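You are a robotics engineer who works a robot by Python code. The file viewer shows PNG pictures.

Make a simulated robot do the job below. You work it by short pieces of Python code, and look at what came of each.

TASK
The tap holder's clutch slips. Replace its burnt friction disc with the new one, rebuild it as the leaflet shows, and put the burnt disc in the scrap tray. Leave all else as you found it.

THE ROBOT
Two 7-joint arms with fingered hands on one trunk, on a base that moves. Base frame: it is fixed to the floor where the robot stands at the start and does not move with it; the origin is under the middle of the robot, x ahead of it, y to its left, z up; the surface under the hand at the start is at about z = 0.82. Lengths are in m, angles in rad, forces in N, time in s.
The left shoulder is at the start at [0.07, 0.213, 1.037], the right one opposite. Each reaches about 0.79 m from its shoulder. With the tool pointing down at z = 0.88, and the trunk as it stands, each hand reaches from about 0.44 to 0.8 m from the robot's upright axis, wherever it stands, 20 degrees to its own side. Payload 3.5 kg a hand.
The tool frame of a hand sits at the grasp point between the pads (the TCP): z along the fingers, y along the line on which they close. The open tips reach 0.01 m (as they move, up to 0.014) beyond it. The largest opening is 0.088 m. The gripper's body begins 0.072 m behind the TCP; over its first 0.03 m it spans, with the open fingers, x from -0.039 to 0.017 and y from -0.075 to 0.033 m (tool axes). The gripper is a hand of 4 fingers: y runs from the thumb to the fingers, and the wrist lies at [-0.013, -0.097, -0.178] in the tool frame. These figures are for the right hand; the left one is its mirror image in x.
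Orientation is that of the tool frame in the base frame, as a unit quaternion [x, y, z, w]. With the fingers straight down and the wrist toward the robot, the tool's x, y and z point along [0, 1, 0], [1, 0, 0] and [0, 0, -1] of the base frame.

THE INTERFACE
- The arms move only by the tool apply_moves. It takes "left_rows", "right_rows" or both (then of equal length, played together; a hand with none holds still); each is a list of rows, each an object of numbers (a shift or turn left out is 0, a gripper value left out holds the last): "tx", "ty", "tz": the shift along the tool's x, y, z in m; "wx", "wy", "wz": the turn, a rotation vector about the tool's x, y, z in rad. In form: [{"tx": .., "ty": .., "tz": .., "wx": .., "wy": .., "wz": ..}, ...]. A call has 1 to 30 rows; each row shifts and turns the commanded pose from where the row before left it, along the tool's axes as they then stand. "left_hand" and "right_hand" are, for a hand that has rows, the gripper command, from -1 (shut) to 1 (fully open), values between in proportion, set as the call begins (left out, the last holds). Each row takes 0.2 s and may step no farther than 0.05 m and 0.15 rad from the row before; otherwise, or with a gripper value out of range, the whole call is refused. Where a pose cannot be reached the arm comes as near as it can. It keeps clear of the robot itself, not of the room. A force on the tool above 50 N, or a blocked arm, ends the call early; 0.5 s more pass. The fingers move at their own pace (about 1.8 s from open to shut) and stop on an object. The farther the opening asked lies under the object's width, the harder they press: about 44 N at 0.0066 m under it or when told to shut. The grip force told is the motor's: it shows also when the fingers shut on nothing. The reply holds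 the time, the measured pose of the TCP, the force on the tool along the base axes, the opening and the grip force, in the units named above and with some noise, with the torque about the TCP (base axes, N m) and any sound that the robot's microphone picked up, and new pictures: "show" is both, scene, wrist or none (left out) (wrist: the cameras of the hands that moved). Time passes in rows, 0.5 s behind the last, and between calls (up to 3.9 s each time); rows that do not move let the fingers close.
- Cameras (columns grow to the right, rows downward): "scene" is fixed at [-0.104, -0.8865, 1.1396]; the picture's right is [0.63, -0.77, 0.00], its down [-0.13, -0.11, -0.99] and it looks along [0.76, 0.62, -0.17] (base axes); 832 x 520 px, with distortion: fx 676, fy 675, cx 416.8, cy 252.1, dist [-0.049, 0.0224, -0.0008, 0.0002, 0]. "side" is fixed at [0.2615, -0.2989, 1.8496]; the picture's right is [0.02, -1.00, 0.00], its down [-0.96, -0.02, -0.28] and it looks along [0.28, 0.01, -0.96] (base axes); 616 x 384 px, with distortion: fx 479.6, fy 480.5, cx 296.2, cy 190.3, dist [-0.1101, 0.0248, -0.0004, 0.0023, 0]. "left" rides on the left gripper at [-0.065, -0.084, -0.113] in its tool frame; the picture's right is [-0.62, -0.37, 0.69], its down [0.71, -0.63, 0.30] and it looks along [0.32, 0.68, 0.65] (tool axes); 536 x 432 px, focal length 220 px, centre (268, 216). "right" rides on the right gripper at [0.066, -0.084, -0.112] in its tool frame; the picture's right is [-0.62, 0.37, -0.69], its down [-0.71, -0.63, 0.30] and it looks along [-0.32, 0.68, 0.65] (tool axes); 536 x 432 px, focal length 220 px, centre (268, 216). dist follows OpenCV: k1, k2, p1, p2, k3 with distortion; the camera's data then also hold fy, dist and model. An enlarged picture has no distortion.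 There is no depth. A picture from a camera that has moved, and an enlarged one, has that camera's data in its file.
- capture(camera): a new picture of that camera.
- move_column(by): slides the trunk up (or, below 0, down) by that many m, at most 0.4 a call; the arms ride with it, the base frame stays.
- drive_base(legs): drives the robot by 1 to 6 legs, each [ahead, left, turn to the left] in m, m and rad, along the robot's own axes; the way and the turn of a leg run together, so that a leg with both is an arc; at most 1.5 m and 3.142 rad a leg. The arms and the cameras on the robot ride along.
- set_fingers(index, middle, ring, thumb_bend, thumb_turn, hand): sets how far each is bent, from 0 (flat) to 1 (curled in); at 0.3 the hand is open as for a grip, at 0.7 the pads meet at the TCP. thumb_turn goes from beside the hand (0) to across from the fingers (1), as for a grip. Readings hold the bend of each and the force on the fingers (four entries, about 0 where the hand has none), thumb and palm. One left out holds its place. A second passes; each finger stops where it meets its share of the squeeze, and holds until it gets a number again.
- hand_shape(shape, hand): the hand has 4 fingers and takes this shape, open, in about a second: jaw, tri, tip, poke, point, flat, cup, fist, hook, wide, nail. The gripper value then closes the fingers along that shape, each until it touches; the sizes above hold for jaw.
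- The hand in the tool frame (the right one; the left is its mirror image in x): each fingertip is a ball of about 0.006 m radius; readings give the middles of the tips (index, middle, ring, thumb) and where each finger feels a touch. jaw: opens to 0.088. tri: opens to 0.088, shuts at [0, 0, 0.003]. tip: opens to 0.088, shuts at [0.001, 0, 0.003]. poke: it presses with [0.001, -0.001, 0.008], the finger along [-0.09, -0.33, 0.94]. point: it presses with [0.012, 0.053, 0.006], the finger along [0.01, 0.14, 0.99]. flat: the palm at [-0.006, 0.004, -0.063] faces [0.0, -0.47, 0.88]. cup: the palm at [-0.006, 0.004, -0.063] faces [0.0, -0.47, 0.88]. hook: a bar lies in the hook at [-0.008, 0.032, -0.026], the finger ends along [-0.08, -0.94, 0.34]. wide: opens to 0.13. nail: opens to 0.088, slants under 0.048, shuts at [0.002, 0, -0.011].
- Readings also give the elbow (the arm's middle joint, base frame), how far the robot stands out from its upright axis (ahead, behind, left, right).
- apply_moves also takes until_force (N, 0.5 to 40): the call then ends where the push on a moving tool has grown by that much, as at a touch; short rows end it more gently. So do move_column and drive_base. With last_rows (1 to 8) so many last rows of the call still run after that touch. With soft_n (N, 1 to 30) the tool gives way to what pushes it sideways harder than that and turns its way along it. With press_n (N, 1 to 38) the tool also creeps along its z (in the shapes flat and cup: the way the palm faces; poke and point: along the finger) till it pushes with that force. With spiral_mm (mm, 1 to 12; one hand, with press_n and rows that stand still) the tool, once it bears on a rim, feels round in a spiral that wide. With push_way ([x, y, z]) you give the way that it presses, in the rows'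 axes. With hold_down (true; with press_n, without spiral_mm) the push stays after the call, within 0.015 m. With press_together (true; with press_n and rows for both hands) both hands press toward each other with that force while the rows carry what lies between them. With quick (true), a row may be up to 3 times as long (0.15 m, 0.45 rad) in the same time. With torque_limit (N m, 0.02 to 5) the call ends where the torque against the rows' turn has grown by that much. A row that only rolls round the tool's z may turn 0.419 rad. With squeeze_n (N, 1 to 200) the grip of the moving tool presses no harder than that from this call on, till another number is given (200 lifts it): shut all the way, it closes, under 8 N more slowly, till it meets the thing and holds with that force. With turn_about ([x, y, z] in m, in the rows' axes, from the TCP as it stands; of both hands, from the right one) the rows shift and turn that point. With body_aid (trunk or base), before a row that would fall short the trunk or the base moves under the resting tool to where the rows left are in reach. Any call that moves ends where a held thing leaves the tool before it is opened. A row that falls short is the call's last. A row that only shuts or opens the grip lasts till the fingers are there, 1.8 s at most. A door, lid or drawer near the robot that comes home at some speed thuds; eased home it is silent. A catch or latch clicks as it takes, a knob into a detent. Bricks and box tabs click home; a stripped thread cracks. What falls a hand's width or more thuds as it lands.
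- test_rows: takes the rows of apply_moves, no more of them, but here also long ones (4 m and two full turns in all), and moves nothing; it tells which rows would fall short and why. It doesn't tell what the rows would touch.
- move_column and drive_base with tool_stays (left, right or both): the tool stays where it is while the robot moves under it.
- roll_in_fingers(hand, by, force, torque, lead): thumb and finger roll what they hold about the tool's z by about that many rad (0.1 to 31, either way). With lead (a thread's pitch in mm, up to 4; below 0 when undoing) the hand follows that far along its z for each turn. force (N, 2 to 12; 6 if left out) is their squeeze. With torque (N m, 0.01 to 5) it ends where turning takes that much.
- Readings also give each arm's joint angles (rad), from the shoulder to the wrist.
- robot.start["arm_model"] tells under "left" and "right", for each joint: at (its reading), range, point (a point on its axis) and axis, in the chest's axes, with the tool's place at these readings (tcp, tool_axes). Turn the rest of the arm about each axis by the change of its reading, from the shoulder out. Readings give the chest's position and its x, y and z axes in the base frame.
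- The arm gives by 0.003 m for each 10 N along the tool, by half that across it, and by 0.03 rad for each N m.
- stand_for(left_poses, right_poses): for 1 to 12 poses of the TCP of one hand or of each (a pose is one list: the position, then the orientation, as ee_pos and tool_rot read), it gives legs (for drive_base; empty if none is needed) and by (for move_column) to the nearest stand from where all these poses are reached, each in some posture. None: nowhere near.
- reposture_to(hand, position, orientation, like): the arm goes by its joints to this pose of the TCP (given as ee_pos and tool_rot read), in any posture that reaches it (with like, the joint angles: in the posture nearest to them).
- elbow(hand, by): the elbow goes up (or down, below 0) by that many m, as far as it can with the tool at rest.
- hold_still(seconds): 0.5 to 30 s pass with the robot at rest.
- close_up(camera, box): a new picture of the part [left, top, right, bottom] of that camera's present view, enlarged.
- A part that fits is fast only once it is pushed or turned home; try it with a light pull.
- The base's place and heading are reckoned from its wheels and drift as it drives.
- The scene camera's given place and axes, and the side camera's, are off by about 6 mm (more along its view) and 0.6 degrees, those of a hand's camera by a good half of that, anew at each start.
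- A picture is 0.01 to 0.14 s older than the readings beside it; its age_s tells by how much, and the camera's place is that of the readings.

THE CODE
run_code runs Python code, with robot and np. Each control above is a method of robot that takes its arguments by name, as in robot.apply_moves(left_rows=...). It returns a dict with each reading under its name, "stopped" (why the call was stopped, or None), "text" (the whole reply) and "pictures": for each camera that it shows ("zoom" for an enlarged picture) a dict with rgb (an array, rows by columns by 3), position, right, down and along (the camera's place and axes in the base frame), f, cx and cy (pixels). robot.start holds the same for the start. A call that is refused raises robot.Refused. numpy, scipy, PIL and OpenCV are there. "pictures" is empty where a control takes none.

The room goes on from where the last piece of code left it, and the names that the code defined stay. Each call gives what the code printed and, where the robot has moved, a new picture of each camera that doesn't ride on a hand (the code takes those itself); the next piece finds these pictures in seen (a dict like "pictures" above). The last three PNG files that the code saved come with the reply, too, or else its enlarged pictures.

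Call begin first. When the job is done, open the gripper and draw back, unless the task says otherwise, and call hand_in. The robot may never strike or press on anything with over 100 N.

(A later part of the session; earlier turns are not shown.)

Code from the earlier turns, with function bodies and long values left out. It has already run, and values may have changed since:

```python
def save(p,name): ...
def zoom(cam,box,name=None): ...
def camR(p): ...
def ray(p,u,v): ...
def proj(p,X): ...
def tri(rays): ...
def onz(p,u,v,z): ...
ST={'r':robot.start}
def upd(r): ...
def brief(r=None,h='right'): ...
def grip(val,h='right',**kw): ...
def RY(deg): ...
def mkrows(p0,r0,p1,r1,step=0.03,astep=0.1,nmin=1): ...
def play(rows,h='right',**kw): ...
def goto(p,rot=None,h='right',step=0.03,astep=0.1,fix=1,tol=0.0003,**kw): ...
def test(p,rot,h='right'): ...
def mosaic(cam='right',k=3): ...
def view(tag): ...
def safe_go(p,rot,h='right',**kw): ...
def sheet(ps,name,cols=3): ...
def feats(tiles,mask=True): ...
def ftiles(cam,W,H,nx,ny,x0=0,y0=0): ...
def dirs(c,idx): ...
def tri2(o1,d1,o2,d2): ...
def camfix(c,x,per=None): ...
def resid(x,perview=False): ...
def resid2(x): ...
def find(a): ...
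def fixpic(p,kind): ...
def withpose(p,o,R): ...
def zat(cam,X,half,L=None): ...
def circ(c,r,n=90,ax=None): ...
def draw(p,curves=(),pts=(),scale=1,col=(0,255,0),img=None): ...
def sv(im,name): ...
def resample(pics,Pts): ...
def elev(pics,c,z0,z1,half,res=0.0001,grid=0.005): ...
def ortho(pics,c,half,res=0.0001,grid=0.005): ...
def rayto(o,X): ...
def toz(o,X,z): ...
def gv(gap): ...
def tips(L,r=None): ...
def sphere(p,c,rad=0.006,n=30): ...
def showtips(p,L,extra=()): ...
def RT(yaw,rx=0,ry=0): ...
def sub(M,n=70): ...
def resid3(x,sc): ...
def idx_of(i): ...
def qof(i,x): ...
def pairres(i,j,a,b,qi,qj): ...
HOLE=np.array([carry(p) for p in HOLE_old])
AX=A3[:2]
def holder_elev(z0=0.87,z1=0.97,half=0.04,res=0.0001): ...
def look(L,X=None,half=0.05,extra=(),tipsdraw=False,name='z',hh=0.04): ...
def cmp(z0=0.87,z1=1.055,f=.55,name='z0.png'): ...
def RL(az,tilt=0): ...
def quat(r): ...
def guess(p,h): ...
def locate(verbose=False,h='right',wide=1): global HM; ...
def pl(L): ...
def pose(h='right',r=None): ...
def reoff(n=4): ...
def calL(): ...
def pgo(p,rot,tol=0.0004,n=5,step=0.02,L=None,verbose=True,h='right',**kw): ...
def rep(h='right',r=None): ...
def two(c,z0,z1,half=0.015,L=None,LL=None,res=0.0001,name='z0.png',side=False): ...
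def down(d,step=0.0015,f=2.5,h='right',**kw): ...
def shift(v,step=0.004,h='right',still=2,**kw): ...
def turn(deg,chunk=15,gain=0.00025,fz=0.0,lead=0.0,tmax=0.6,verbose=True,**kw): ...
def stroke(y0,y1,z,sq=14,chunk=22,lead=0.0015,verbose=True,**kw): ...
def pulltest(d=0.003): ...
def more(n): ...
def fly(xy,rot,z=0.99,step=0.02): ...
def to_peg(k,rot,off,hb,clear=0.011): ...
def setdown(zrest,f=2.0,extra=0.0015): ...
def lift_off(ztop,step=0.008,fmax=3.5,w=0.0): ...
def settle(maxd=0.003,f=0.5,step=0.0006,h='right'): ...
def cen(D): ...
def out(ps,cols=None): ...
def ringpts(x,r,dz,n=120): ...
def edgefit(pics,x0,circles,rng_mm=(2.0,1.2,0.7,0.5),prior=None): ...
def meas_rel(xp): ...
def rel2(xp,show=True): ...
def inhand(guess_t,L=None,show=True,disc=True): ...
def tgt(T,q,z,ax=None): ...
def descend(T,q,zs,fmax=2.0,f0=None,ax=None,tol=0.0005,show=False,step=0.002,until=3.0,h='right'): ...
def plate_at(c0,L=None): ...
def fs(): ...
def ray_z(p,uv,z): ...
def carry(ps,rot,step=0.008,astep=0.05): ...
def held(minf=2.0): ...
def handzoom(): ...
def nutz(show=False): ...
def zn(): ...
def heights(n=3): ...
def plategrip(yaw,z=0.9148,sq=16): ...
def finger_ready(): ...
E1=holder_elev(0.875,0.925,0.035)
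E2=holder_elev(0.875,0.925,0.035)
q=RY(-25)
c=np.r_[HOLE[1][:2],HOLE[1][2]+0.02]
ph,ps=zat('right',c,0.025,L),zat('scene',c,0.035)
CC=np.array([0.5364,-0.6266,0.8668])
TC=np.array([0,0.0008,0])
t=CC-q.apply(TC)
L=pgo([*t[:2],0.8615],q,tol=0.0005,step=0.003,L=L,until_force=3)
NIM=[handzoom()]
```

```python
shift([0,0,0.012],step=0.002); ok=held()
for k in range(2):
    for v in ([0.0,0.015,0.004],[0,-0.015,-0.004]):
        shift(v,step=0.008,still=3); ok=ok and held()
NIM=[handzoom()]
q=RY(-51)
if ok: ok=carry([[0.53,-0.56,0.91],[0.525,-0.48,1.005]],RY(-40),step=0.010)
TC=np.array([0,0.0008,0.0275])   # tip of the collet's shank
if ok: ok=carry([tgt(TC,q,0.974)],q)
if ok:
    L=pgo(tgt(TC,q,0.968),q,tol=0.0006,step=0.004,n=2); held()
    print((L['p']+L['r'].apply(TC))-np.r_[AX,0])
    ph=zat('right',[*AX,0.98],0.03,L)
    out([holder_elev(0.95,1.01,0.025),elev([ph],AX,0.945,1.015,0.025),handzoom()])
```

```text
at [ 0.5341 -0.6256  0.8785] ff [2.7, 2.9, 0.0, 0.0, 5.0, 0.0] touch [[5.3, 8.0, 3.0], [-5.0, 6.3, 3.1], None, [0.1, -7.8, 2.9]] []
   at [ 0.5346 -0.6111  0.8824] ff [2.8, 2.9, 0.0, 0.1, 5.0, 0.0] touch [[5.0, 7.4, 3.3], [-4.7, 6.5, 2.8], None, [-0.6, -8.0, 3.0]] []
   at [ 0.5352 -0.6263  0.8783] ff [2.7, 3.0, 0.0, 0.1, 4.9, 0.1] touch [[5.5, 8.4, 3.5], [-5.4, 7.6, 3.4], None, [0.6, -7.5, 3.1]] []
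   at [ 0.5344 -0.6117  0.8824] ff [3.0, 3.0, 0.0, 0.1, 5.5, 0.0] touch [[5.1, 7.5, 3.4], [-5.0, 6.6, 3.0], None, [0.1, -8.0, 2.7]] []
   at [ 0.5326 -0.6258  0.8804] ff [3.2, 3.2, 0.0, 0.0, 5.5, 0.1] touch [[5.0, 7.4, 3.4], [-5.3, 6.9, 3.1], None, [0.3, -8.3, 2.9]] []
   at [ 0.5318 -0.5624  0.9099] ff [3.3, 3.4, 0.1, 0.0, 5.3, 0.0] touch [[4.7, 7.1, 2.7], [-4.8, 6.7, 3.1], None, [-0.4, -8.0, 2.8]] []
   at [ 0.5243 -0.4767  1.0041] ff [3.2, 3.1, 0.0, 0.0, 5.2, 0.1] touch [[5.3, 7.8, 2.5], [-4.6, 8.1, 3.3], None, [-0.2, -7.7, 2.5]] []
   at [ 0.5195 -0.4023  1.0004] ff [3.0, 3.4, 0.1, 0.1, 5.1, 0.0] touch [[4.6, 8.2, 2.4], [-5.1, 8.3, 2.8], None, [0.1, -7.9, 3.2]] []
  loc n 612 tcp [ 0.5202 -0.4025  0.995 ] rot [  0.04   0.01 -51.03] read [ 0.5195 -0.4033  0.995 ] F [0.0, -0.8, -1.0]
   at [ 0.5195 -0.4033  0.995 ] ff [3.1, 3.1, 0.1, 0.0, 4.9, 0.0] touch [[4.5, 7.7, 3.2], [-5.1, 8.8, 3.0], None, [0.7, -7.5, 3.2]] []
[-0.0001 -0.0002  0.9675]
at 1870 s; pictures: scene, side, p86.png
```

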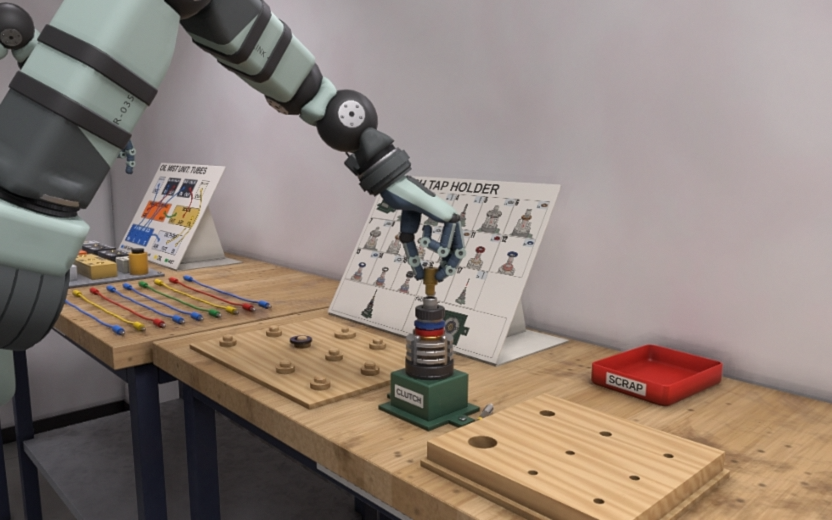

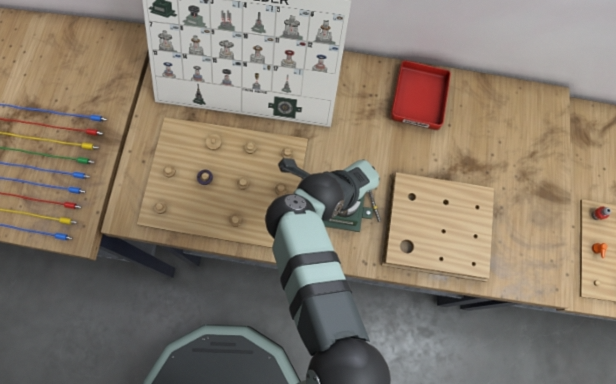

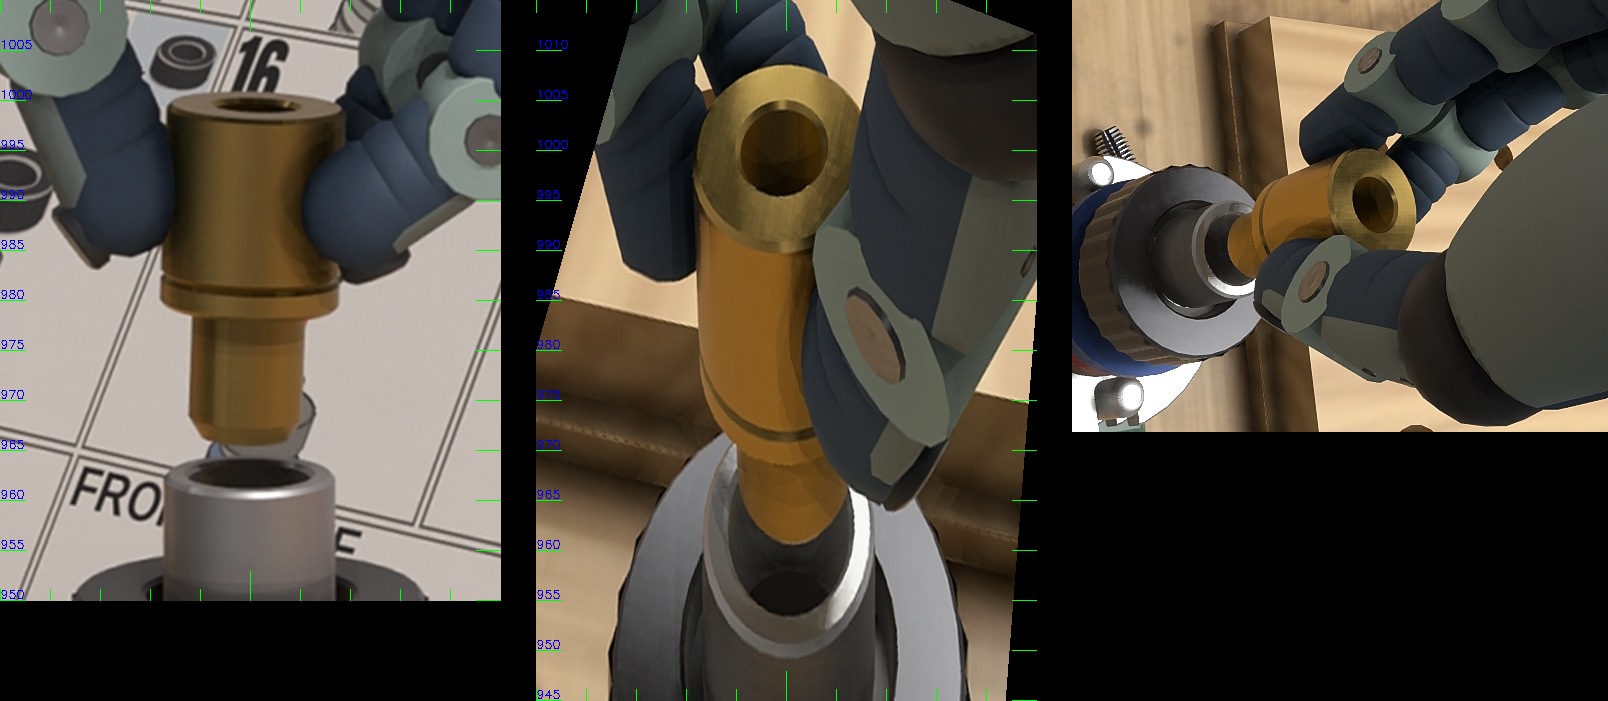

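```python
q=RT(-51,-1.8,0.8); TC=np.array([-0.0001,0.0002,0.0284]); AXS=np.array([AX[0]-0.0002,AX[1]-0.0001])
F0=np.array([0,0,-0.3])
ok,L=descend(TC,q,[0.9645,0.9625,0.9605,0.958,0.9555,0.953,0.951],f0=F0,step=0.001,fmax=1.8,ax=AXS,until=2.5); held()
out([holder_elev(0.945,1.0,0.025)])
```

```text
z 0.9636 off [ 0.133  -0.3393] yaw -51.0 n 652 dF [-0.12  0.01  0.01] ff [3.1, 3.1, 0.0, 0.1, 4.9, 0.0] []
  z 0.9624 off [0.4154 0.1133] yaw -51.0 n 698 dF [ 0.04 -0.09 -0.27] ff [3.2, 3.0, 0.1, 0.0, 4.9, 0.0] []
  z 0.9601 off [0.1493 0.4303] yaw -51.1 n 652 dF [-0.41  0.25  0.04] ff [3.1, 3.3, 0.0, 0.1, 4.9, 0.0] []
  z 0.9580 off [-0.2737  0.4008] yaw -51.0 n 580 dF [-0.1   0.01 -0.18] ff [3.2, 3.3, 0.0, 0.0, 5.0, 0.0] []
  z 0.9558 off [ 0.4068 -1.8432] yaw -51.0 n 645 dF [-0.4   0.7   0.25] ff [3.0, 1.7, 0.1, 0.0, 5.3, 0.0] []
  z 0.9524 off [ 0.428  -0.0668] yaw -51.0 n 571 dF [ 0.16  0.1  -0.13] ff [3.0, 2.6, 0.1, 0.0, 4.9, 0.1] []
  z 0.9509 off [ 0.1027 -0.205 ] yaw -51.0 n 589 dF [ 0.07 -0.13 -0.11] ff [2.9, 2.8, 0.0, 0.1, 4.8, 0.0] []
   at [ 0.5199 -0.4029  0.9792] ff [2.9, 2.8, 0.0, 0.1, 4.8, 0.0] touch [[5.2, 7.8, 3.3], [-6.4, 8.1, 2.4], None, [0.0, -7.8, 2.0]] []
at 1884 s; pictures: scene, side, p87.png
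```

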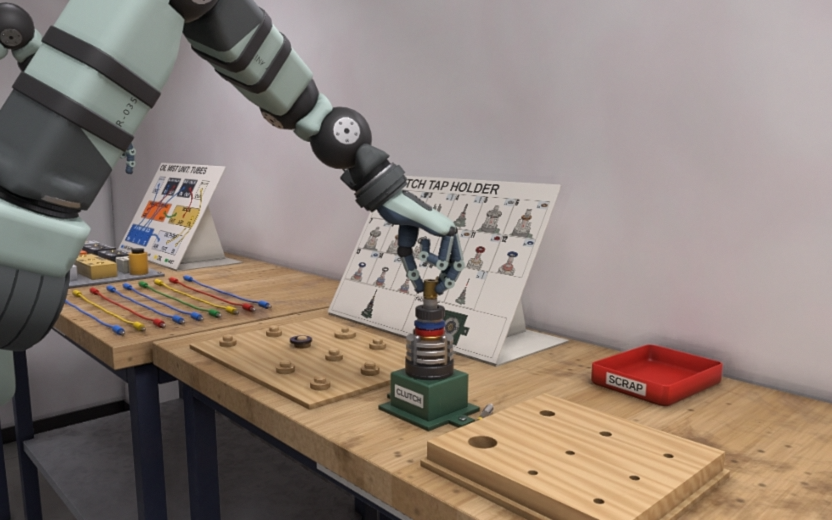

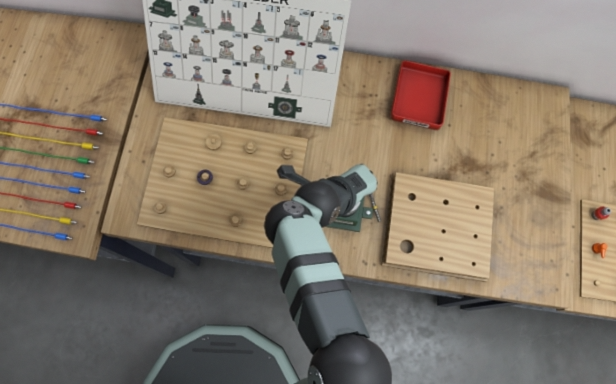

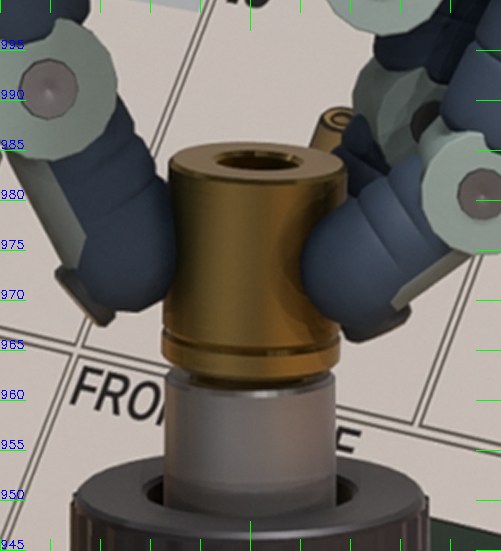

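```python
for k in range(4):
    r=shift([0,0,-0.0008],still=4); rep()
    if r['right_mean force'][2]>3: break
out([holder_elev(0.945,1.0,0.025)])
```

```text
r stop=None pos=[ 0.5199 -0.4029  0.9792] F=[0.06, -0.1, -0.33] T=[0.0, -0.01, 0.02] gap=0.011 gf=5.3 ff=[2.9, 2.7, 0.0, 0.0, 4.9, 0.0]
     touch [[0.0048, 0.0086, 0.003], [-0.0063, 0.0078, 0.0031], None, [0.0003, -0.0079, 0.0019]] ["right joints allow a turn about the tool's z of: [3.665, -4.887]"]
  r stop=None pos=[ 0.5185 -0.403   0.9785] F=[0.06, 0.44, -0.01] T=[0.0, -0.01, 0.01] gap=0.011 gf=5.3 ff=[3.1, 2.6, 0.0, 0.0, 5.0, 0.0]
     touch [[0.0049, 0.0078, 0.0031], [-0.0062, 0.0082, 0.0033], None, [0.0, -0.0084, 0.0018]] ["right joints allow a turn about the tool's z of: [3.665, -4.887]"]
  r stop=None pos=[ 0.518  -0.4027  0.9784] F=[0.76, 0.37, 1.11] T=[0.01, 0.0, 0.01] gap=0.0097 gf=5.5 ff=[3.7, 3.3, 0.0, 0.0, 4.9, 0.0]
     touch [[0.0049, 0.0065, 0.0034], [-0.0052, 0.0072, 0.0034], None, [0.0002, -0.0086, 0.0025]] ["right joints allow a turn about the tool's z of: [3.665, -4.887]"]
  r stop=None pos=[ 0.5175 -0.4036  0.9772] F=[1.53, 0.04, 2.58] T=[0.0, -0.04, 0.01] gap=0.0097 gf=5.4 ff=[4.0, 3.7, 0.0, 0.0, 4.9, 0.0]
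     touch [[0.0051, 0.0065, 0.0039], [-0.0058, 0.0073, 0.0031], None, [0.0003, -0.0077, 0.0027]] ["right joints allow a turn about the tool's z of: [3.665, -4.887]"]
at 1888 s; pictures: scene, side, p88.png
```

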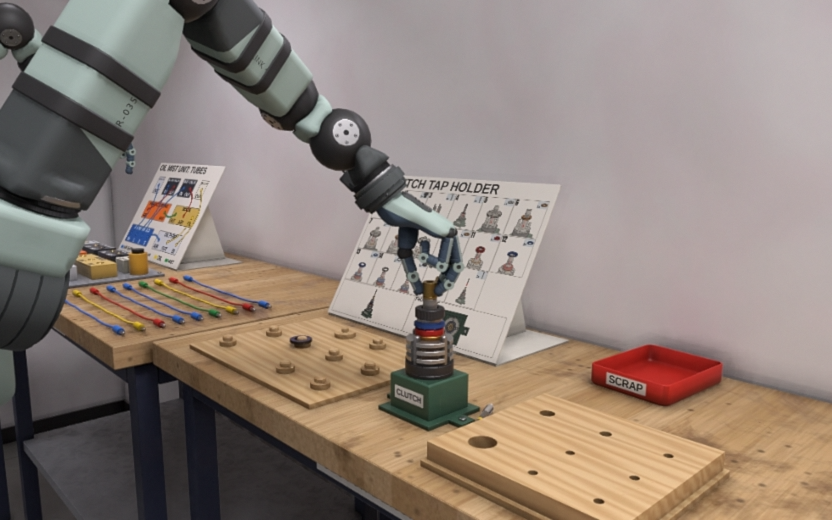

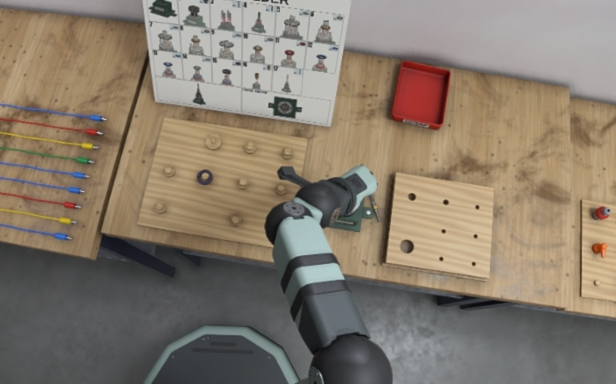

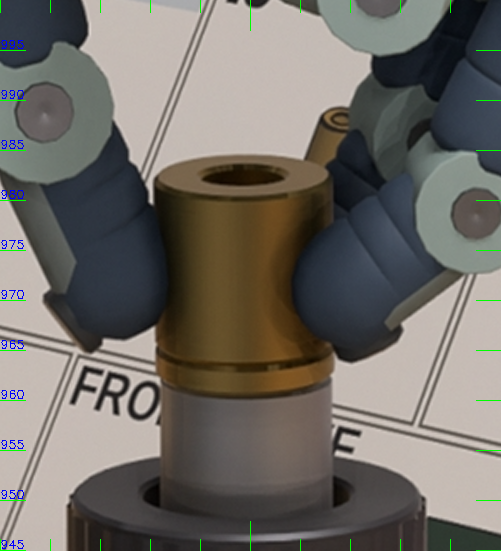

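```python
grip(gv(0.034)); upd(robot.hold_still(seconds=0.5)); rep()
shift([0,0,0.045],step=0.008); play([{}],squeeze_n=40)
E0=holder_elev(0.945,1.0,0.025)
r=upd(robot.hand_shape(shape='poke',hand='right')); upd(robot.hold_still(seconds=1.0)); fs()
q=RY(-51); TP=np.array([0.001,-0.001,0.008])
L=pgo(tgt(TP,q,0.993),q,tol=0.0005,step=0.008); 
ph=zat('right',[*AX,0.99],0.03,L)
out([E0,holder_elev(0.96,1.03,0.04),elev([ph],AX,0.96,1.03,0.03)])
```

```text
r stop=None pos=[ 0.5184 -0.4032  0.9761] F=[-0.11, 0.19, 0.13] T=[-0.01, 0.04, -0.02] gap=0.0328 gf=0.0 ff=[0.0, 0.1, 0.0, 0.1, 0.0, 0.0]
     touch None []
[0.71, 0.93, 0.95, 1.0, 1.0] [[0.002, -0.0015, 0.0023], [-0.0069, -0.0031, -0.0388], [-0.0215, -0.0057, -0.0458], [0.0045, -0.0024, -0.0338]] [0.1, 0.0, 0.0, 0.0, 0.1, 0.0] 0.0 0.0
  loc n 705 tcp [ 0.5214 -0.4044  1.001 ] rot [  0.16   0.11 -50.98] read [ 0.5199 -0.4043  1.0018] F [-0.6, 0.5, -0.1]
at 1898 s; pictures: scene, side, p89.png
```

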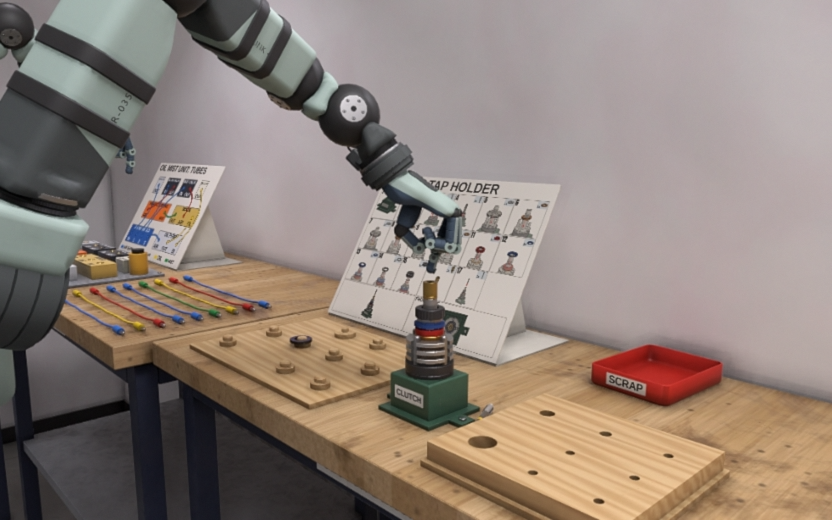

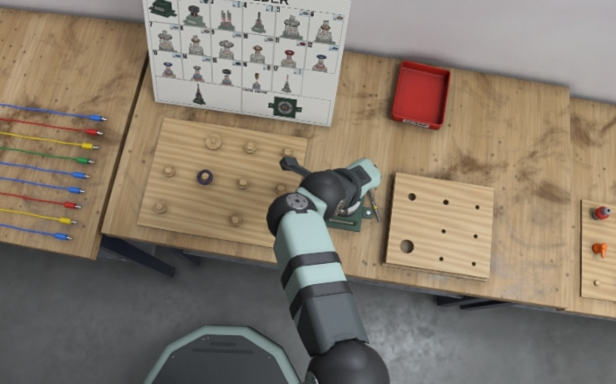

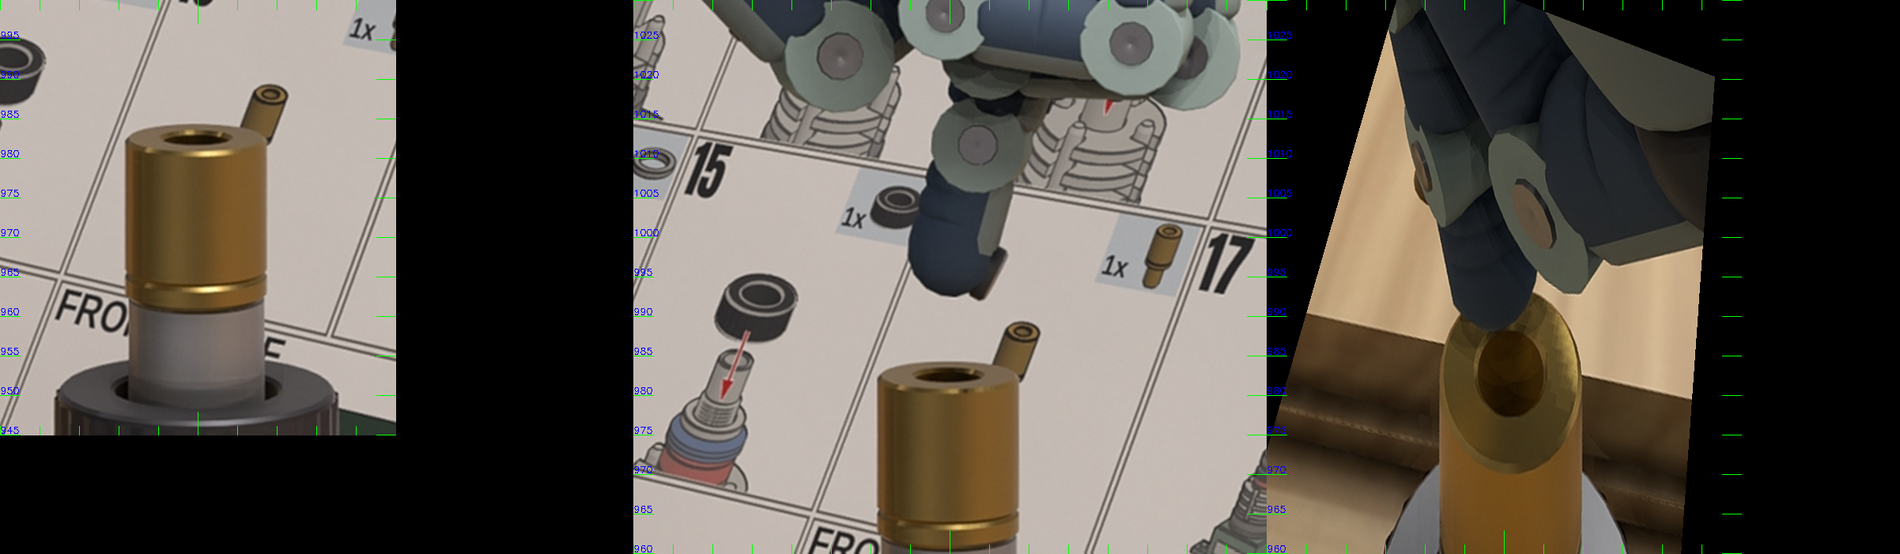

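```python
q=RT(-51,-17,4); TP=np.array([0.0022,-0.0012,0.0025])  # middle of the fingertip
AXS=np.array([0.5204,-0.4031])
print(test(tgt(TP,q,0.997,AXS),q).split('\n')[0])
L=pgo(tgt(TP,q,0.997,AXS),q,tol=0.0005,step=0.004)
ph=zat('right',[*AX,0.99],0.03,L); ims=[holder_elev(0.96,1.03,0.04),elev([ph],AX,0.96,1.03,0.03)]
out(ims)
```

```text
every row is in reach
  loc n 589 tcp [ 0.5179 -0.4052  0.9998] rot [  4.12 -16.9  -52.17] read [ 0.5179 -0.4057  1.0004] F [-0.5, 0.3, -0.5]
at 1902 s; pictures: scene, side, p90.png
```

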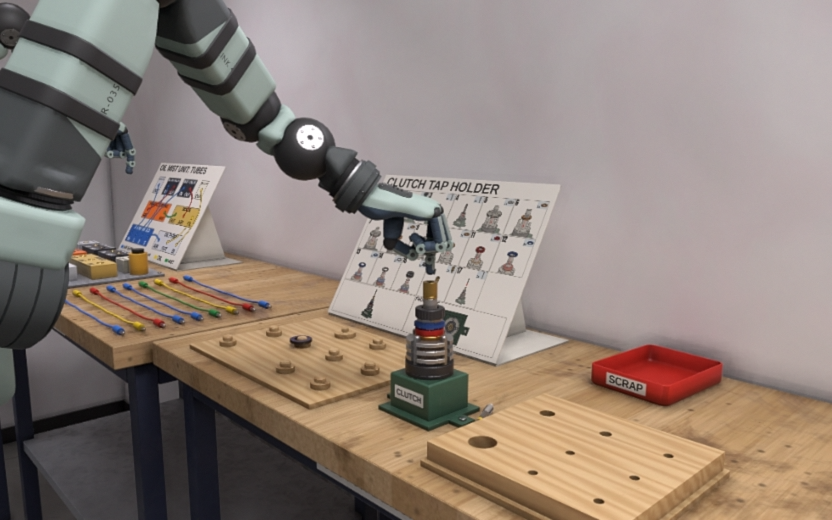

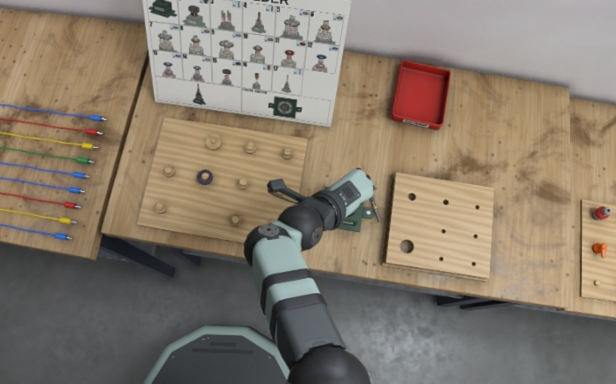

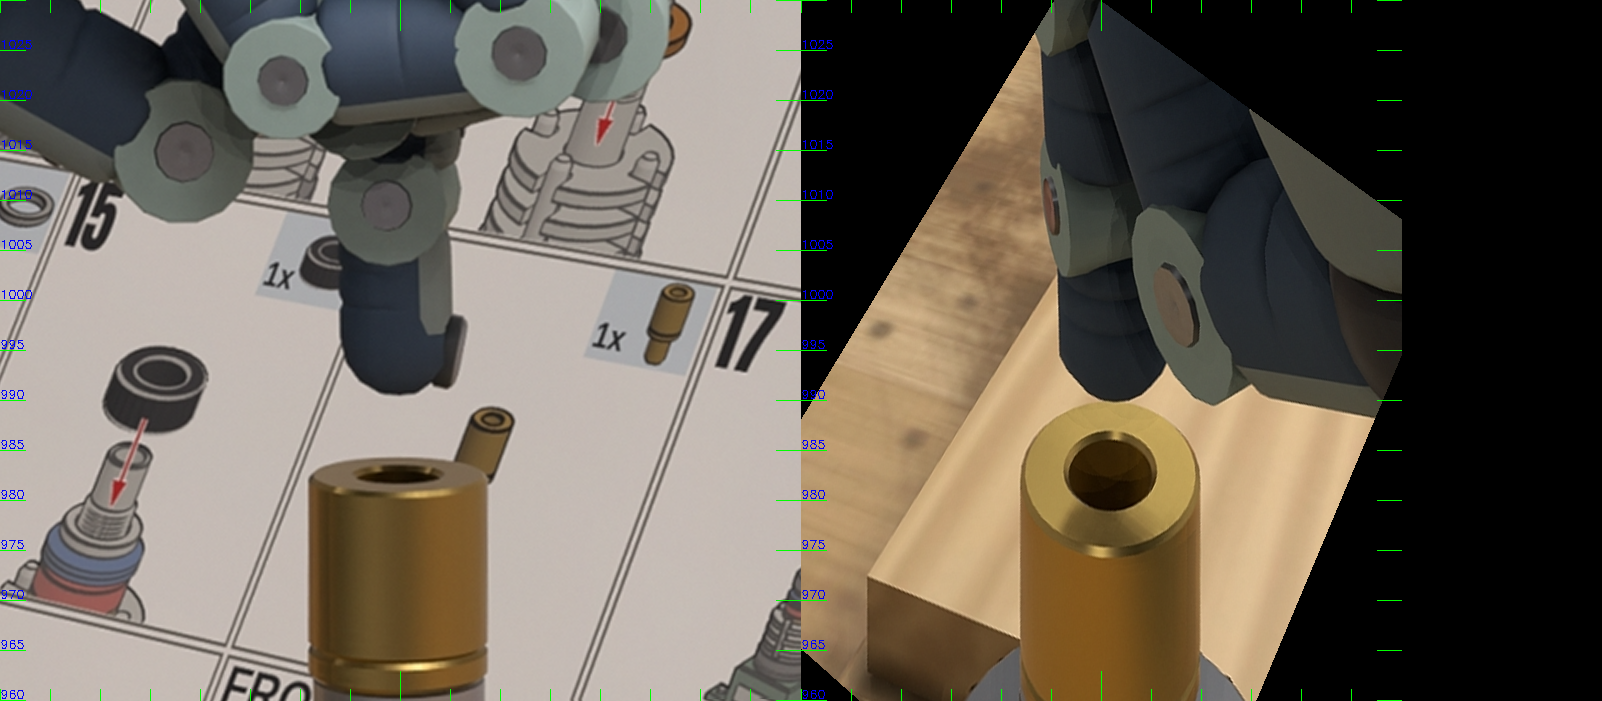

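```python
def heard(r): return [l for l in r['text'].split('\n') if 'heard' in l]
r=down(0.012,step=0.0015,f=2.5); print(heard(r)); rep()
for k in range(12):
    F=np.array(ST['r'].get('right_mean force',ST['r']['right_ft_force']))
    r=shift([*np.clip(F[:2]*0.0002*(abs(F[:2])>1),-0.0006,0.0006),-0.001],still=3); F=r['right_mean force']
    print(k,pose()[0],F,r['right_finger forces'],r['right_fingertips'][0],heard(r))
    if F[2]>14 or heard(r): break
out([holder_elev(0.95,1.02,0.04)])
```

```text
STOP: stopped in row 8 (right hand): the force on the tool changed by as much as was asked; the commanded pose now lies on the row's line, as far along as the tool got
[]
  r stop=stopped in row 8 (right hand): the force on the tool changed by as much as was asked; the commanded pose now lies on the row's line, as far along as the tool got pos=[ 0.5177 -0.4054  0.9904] F=[0.3, -0.8, 1.9] T=[0.03, 0.02, 0.0] gap=0.0 gf=0.2 ff=[1.4, 0.1, 0.0, 0.0, 0.1, 0.0]
     touch [[0.0045, 0.0015, 0.0078], None, None, None] ["right joints allow a turn about the tool's z of: [3.142, -4.538]", "stopped in row 8 (right hand): the force on the tool changed by as much as was asked; the commanded pose now lies on the row's line, as far along as the tool got"]
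0 [ 0.5173 -0.4031  0.9919] [-1.15, 0.76, 2.87] [3.4, 0.0, 0.0, 0.0, 0.1, 0.0] [0.0017, 0.0008, 0.0033] ['heard: snap']
at 1905 s; pictures: scene, side, p91.png
```

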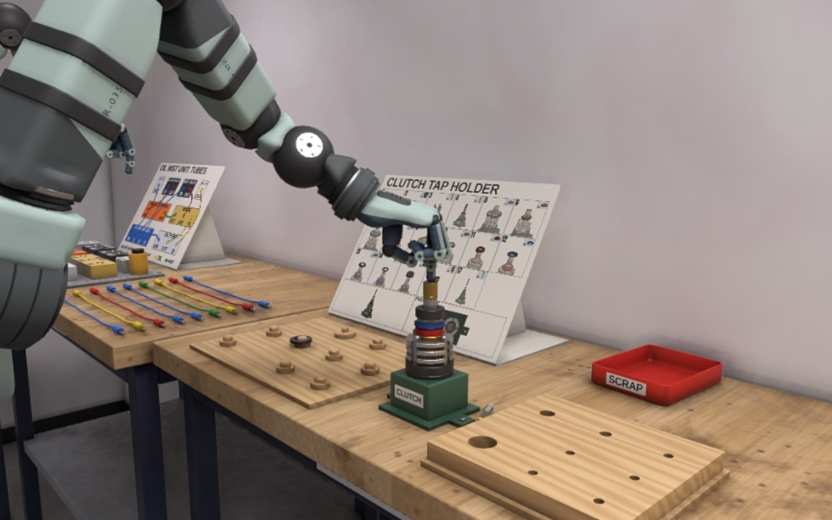

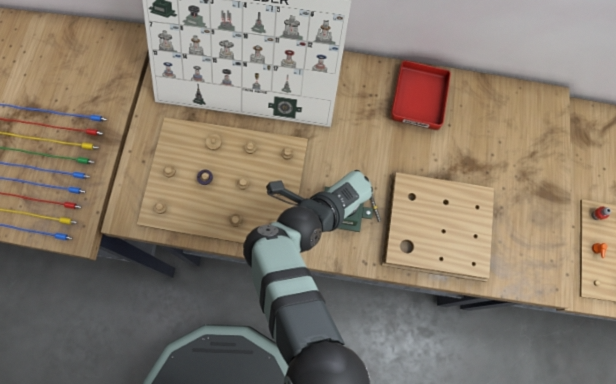

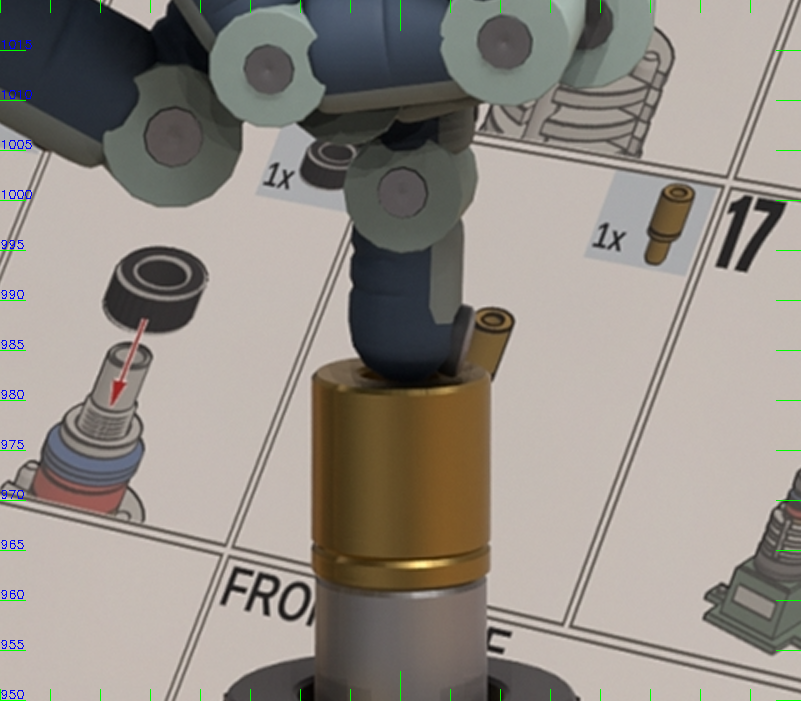

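```python
r=shift([0,0,-0.001],still=3); print(r['right_mean force'],heard(r))
shift([0,0,0.03],step=0.006)
goto([0.53,-0.36,1.04],RY(-51),fix=0,step=0.02)
play([{}],squeeze_n=30); upd(robot.hand_shape(shape='nail',hand='right')); grip(gv(0.020)); upd(robot.hold_still(seconds=0.6)); fs()
L=locate(True); c=L['p']
En=elev([zat('scene',c+[0,0,0.02],0.075),zat('scene',c+[0,0,0.07],0.075)],c,c[2]-0.015,c[2]+0.11,0.075,res=0.00015,grid=0.01)
grip(gv(0.006)); upd(robot.hold_still(seconds=0.6)); fs()
En2=elev([zat('scene',c+[0,0,0.02],0.05)],c,c[2]-0.005,c[2]+0.045,0.04,res=0.0001)
out([En,En2])
goto([0.50,-0.15,1.04],RY(0),fix=0,step=0.03)
pd=zat('side',[0.55,-0.45,0.83],0.14)
sheet([ortho([pd],[0.55,-0.45,0.8225],0.09,res=0.0002,grid=0.01),ortho([pd],[0.55,-0.45,0.868],0.09,res=0.0002,grid=0.01)],'z0.png',2)
```

```text
[-1.41, 0.83, 4.3] []
[0.71, 0.93, 0.95, 0.5, 1.0] [[0.0028, 0.0158, -0.0113], [-0.0072, -0.0031, -0.0397], [-0.0207, -0.0061, -0.0459], [0.0017, -0.0165, -0.0112]] [0.0, 0.0, 0.1, 0.1, 0.0, 0.1] 0.0211 0.0
  loc n 770 tcp [ 0.53   -0.3595  1.0385] rot [  0.16  -0.26 -50.94] read [ 0.5304 -0.3592  1.039 ] F [-0.09, 0.35, -0.25]
[0.74, 0.93, 0.95, 0.5, 1.0] [[0.0025, 0.009, -0.0103], [-0.0068, -0.0025, -0.0387], [-0.0211, -0.0062, -0.0461], [0.0026, -0.0099, -0.0115]] [0.0, 0.0, 0.0, 0.0, 0.0, 0.0] 0.0062 0.1
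at 1917 s; pictures: scene, side, p92.png, z0.png
```

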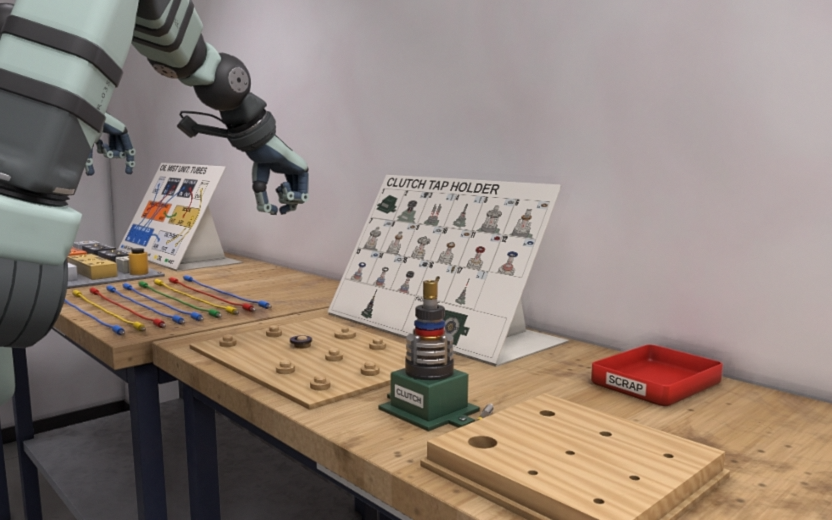

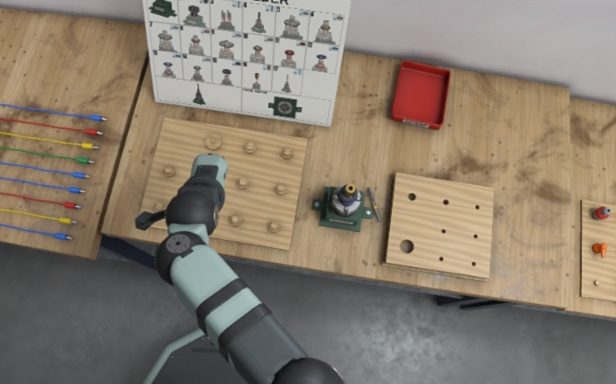

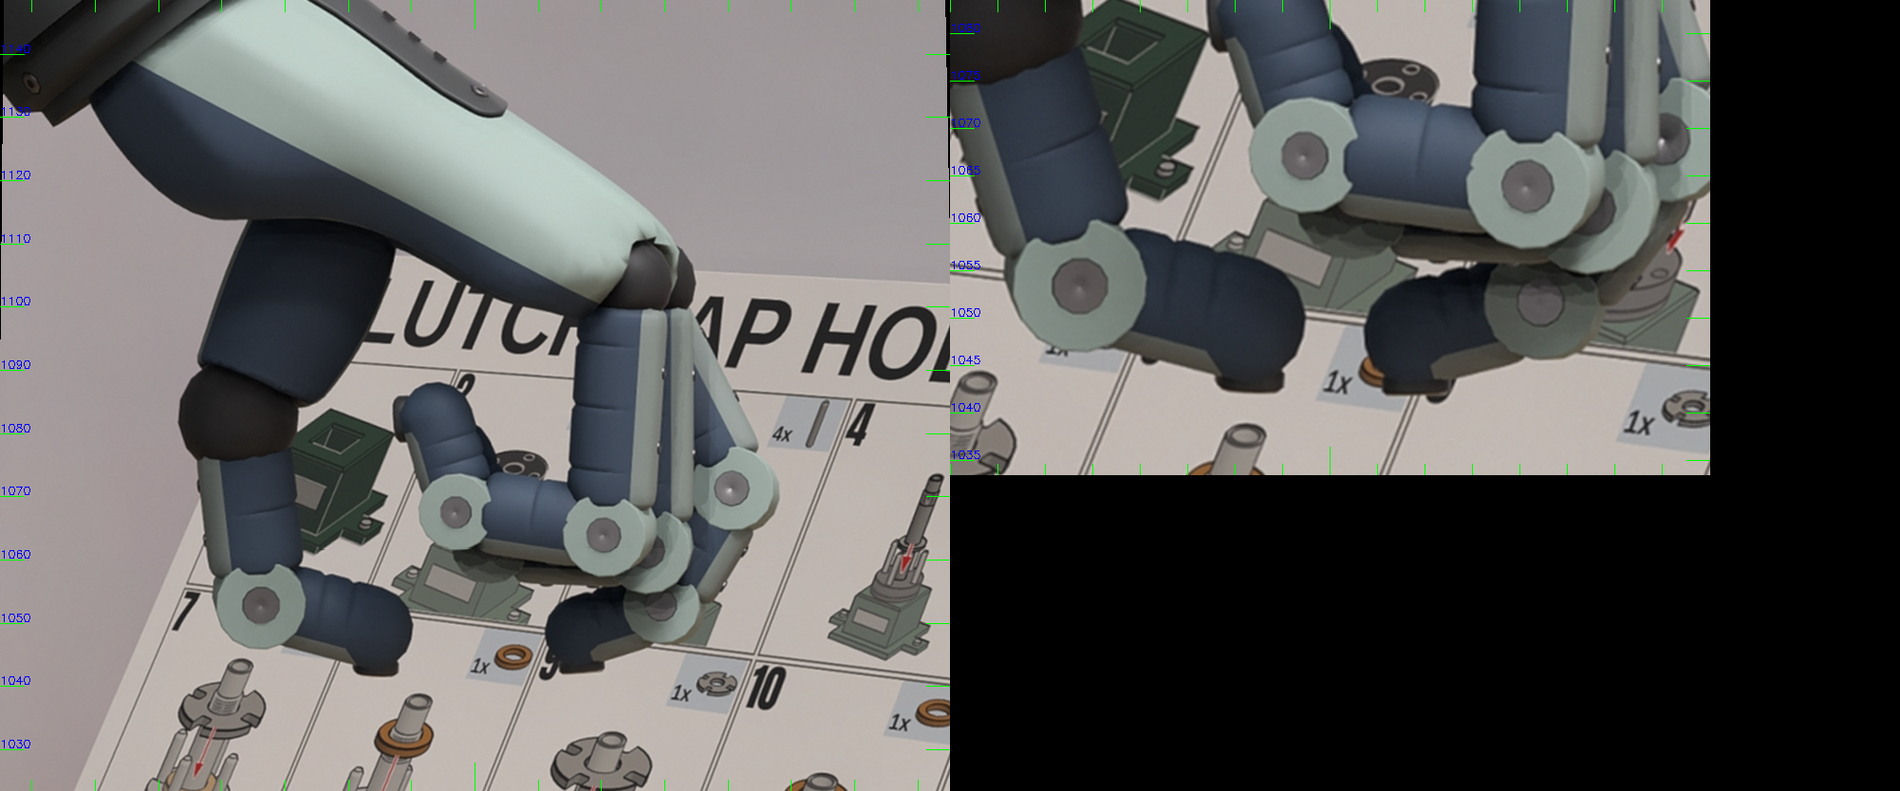

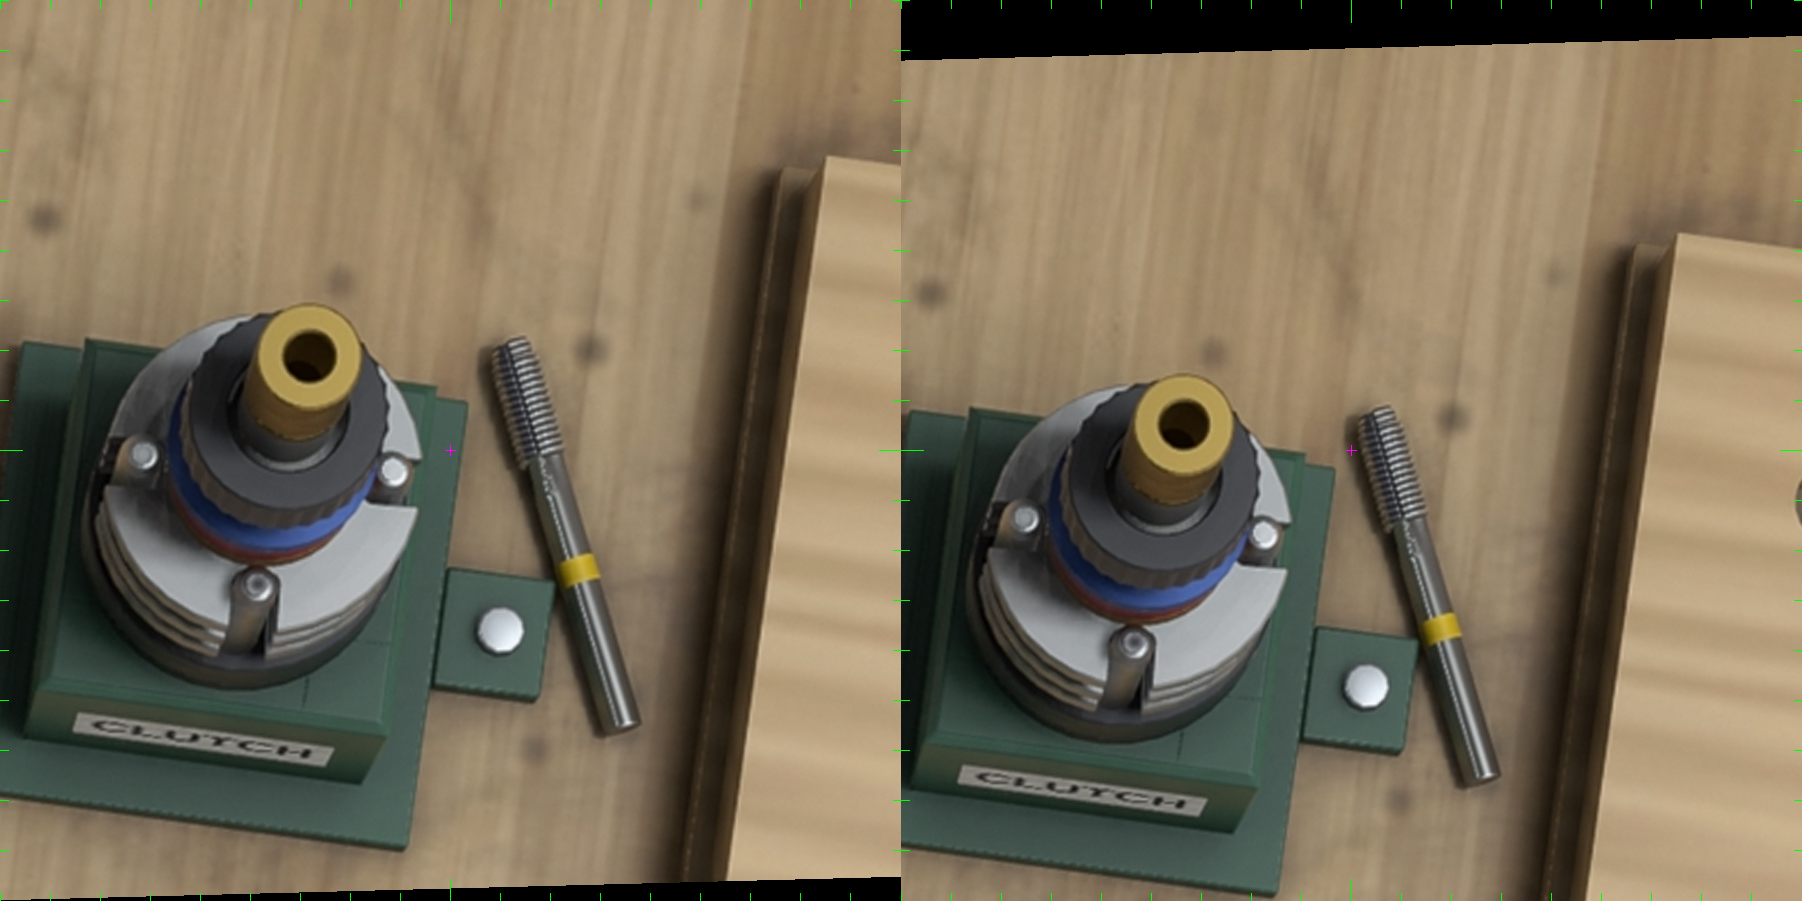

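```python
play([{}],squeeze_n=40); upd(robot.hand_shape(shape='point',hand='right')); upd(robot.hold_still(seconds=1.0)); fs()
TPt=np.array(ST['r']['right_fingertips'][0])
q=RT(22,30,6)
TA,TB=np.array([0.494,-0.4842]),np.array([0.572,-0.4626]); U=(TB-TA)/np.linalg.norm(TB-TA)
s0=TA-0.016*U
for xy,z in ((s0,0.95),(s0,0.827),(s0+0.06*U,0.827)):
    print(test(tgt(TPt,q,z,xy),q).split('\n')[0])
print('wrist',q.apply(np.array([-0.013,-0.097,-0.178])-TPt),'cam',q.apply(np.array([0.066,-0.084,-0.112])-TPt),'ring',q.apply(np.array([-0.028,0.02,-0.017])-TPt))
```

```text
[0.29, 1.0, 1.0, 0.98, 0.88] [[0.0123, 0.053, 0.0003], [-0.0087, -0.0062, -0.0481], [-0.0209, -0.008, -0.0519], [0.0145, 0.0255, -0.0232]] [0.1, 0.1, 0.0, 0.0, 0.0, 0.0] 0.0 0.1
every row is in reach
every row is in reach
every row is in reach
wrist [-0.0194 -0.0608  0.2255] cam [-0.0715  0.01    0.1705] ring [-0.0022 -0.0477  0.0271]
at 1920 s; pictures: scene, side
```

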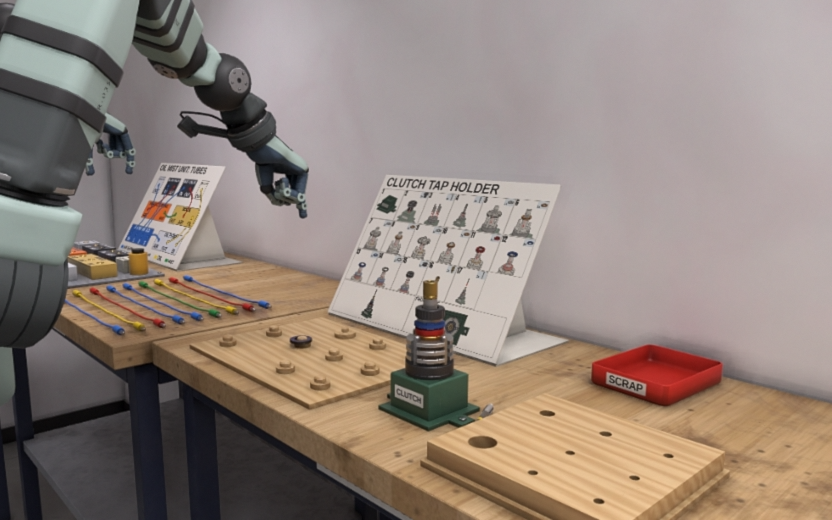

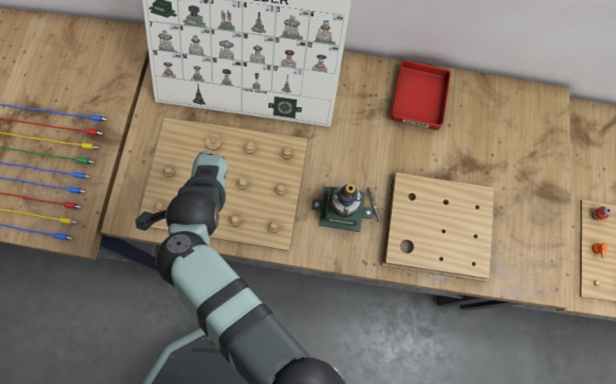

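```python
q=RT(20,30,-3)
print('ring',q.apply(np.array([-0.028,0.02,-0.017])-TPt),'cam',q.apply(np.array([0.066,-0.084,-0.112])-TPt))
safe_go(tgt(TPt,q,1.02,[0.45,-0.30]),q,fix=0,step=0.03)
safe_go(tgt(TPt,q,1.00,s0),q,fix=0,step=0.03)
safe_go(tgt(TPt,q,0.88,s0),q,fix=0,step=0.015); rep()
L=pgo(tgt(TPt,q,0.845,s0),q,tol=0.0006,step=0.005,until_force=3,n=3); rep()
out([zat('scene',[*s0,0.87],0.11),zat('right',[0.51,-0.48,0.825],0.07,L)])
```

```text
ring [-0.0055 -0.0431  0.0335] cam [-0.08    0.0372  0.1627]
  r stop=None pos=[ 0.4417 -0.5147  0.9094] F=[-0.4, -0.2, -0.6] T=[0.0, 0.03, -0.02] gap=0.0 gf=0.0 ff=[0.0, 0.0, 0.0, 0.0, 0.1, 0.0]
     touch None ["right joints allow a turn about the tool's z of: [2.443, -1.571]"]
  loc n 87 tcp [ 0.439  -0.5145  0.8723] rot [-3.47 29.8  18.16] read [ 0.4381 -0.5136  0.8741] F [0.1, 0.2, 0.1]
  r stop=None pos=[ 0.4381 -0.5136  0.8741] F=[0.1, 0.2, 0.1] T=[-0.01, 0.01, 0.0] gap=0.0 gf=0.1 ff=[0.1, 0.0, 0.0, 0.0, 0.0, 0.1]
     touch None ["right joints allow a turn about the tool's z of: [3.142, -1.745]"]
at 1929 s; pictures: scene, side, p93.png
```

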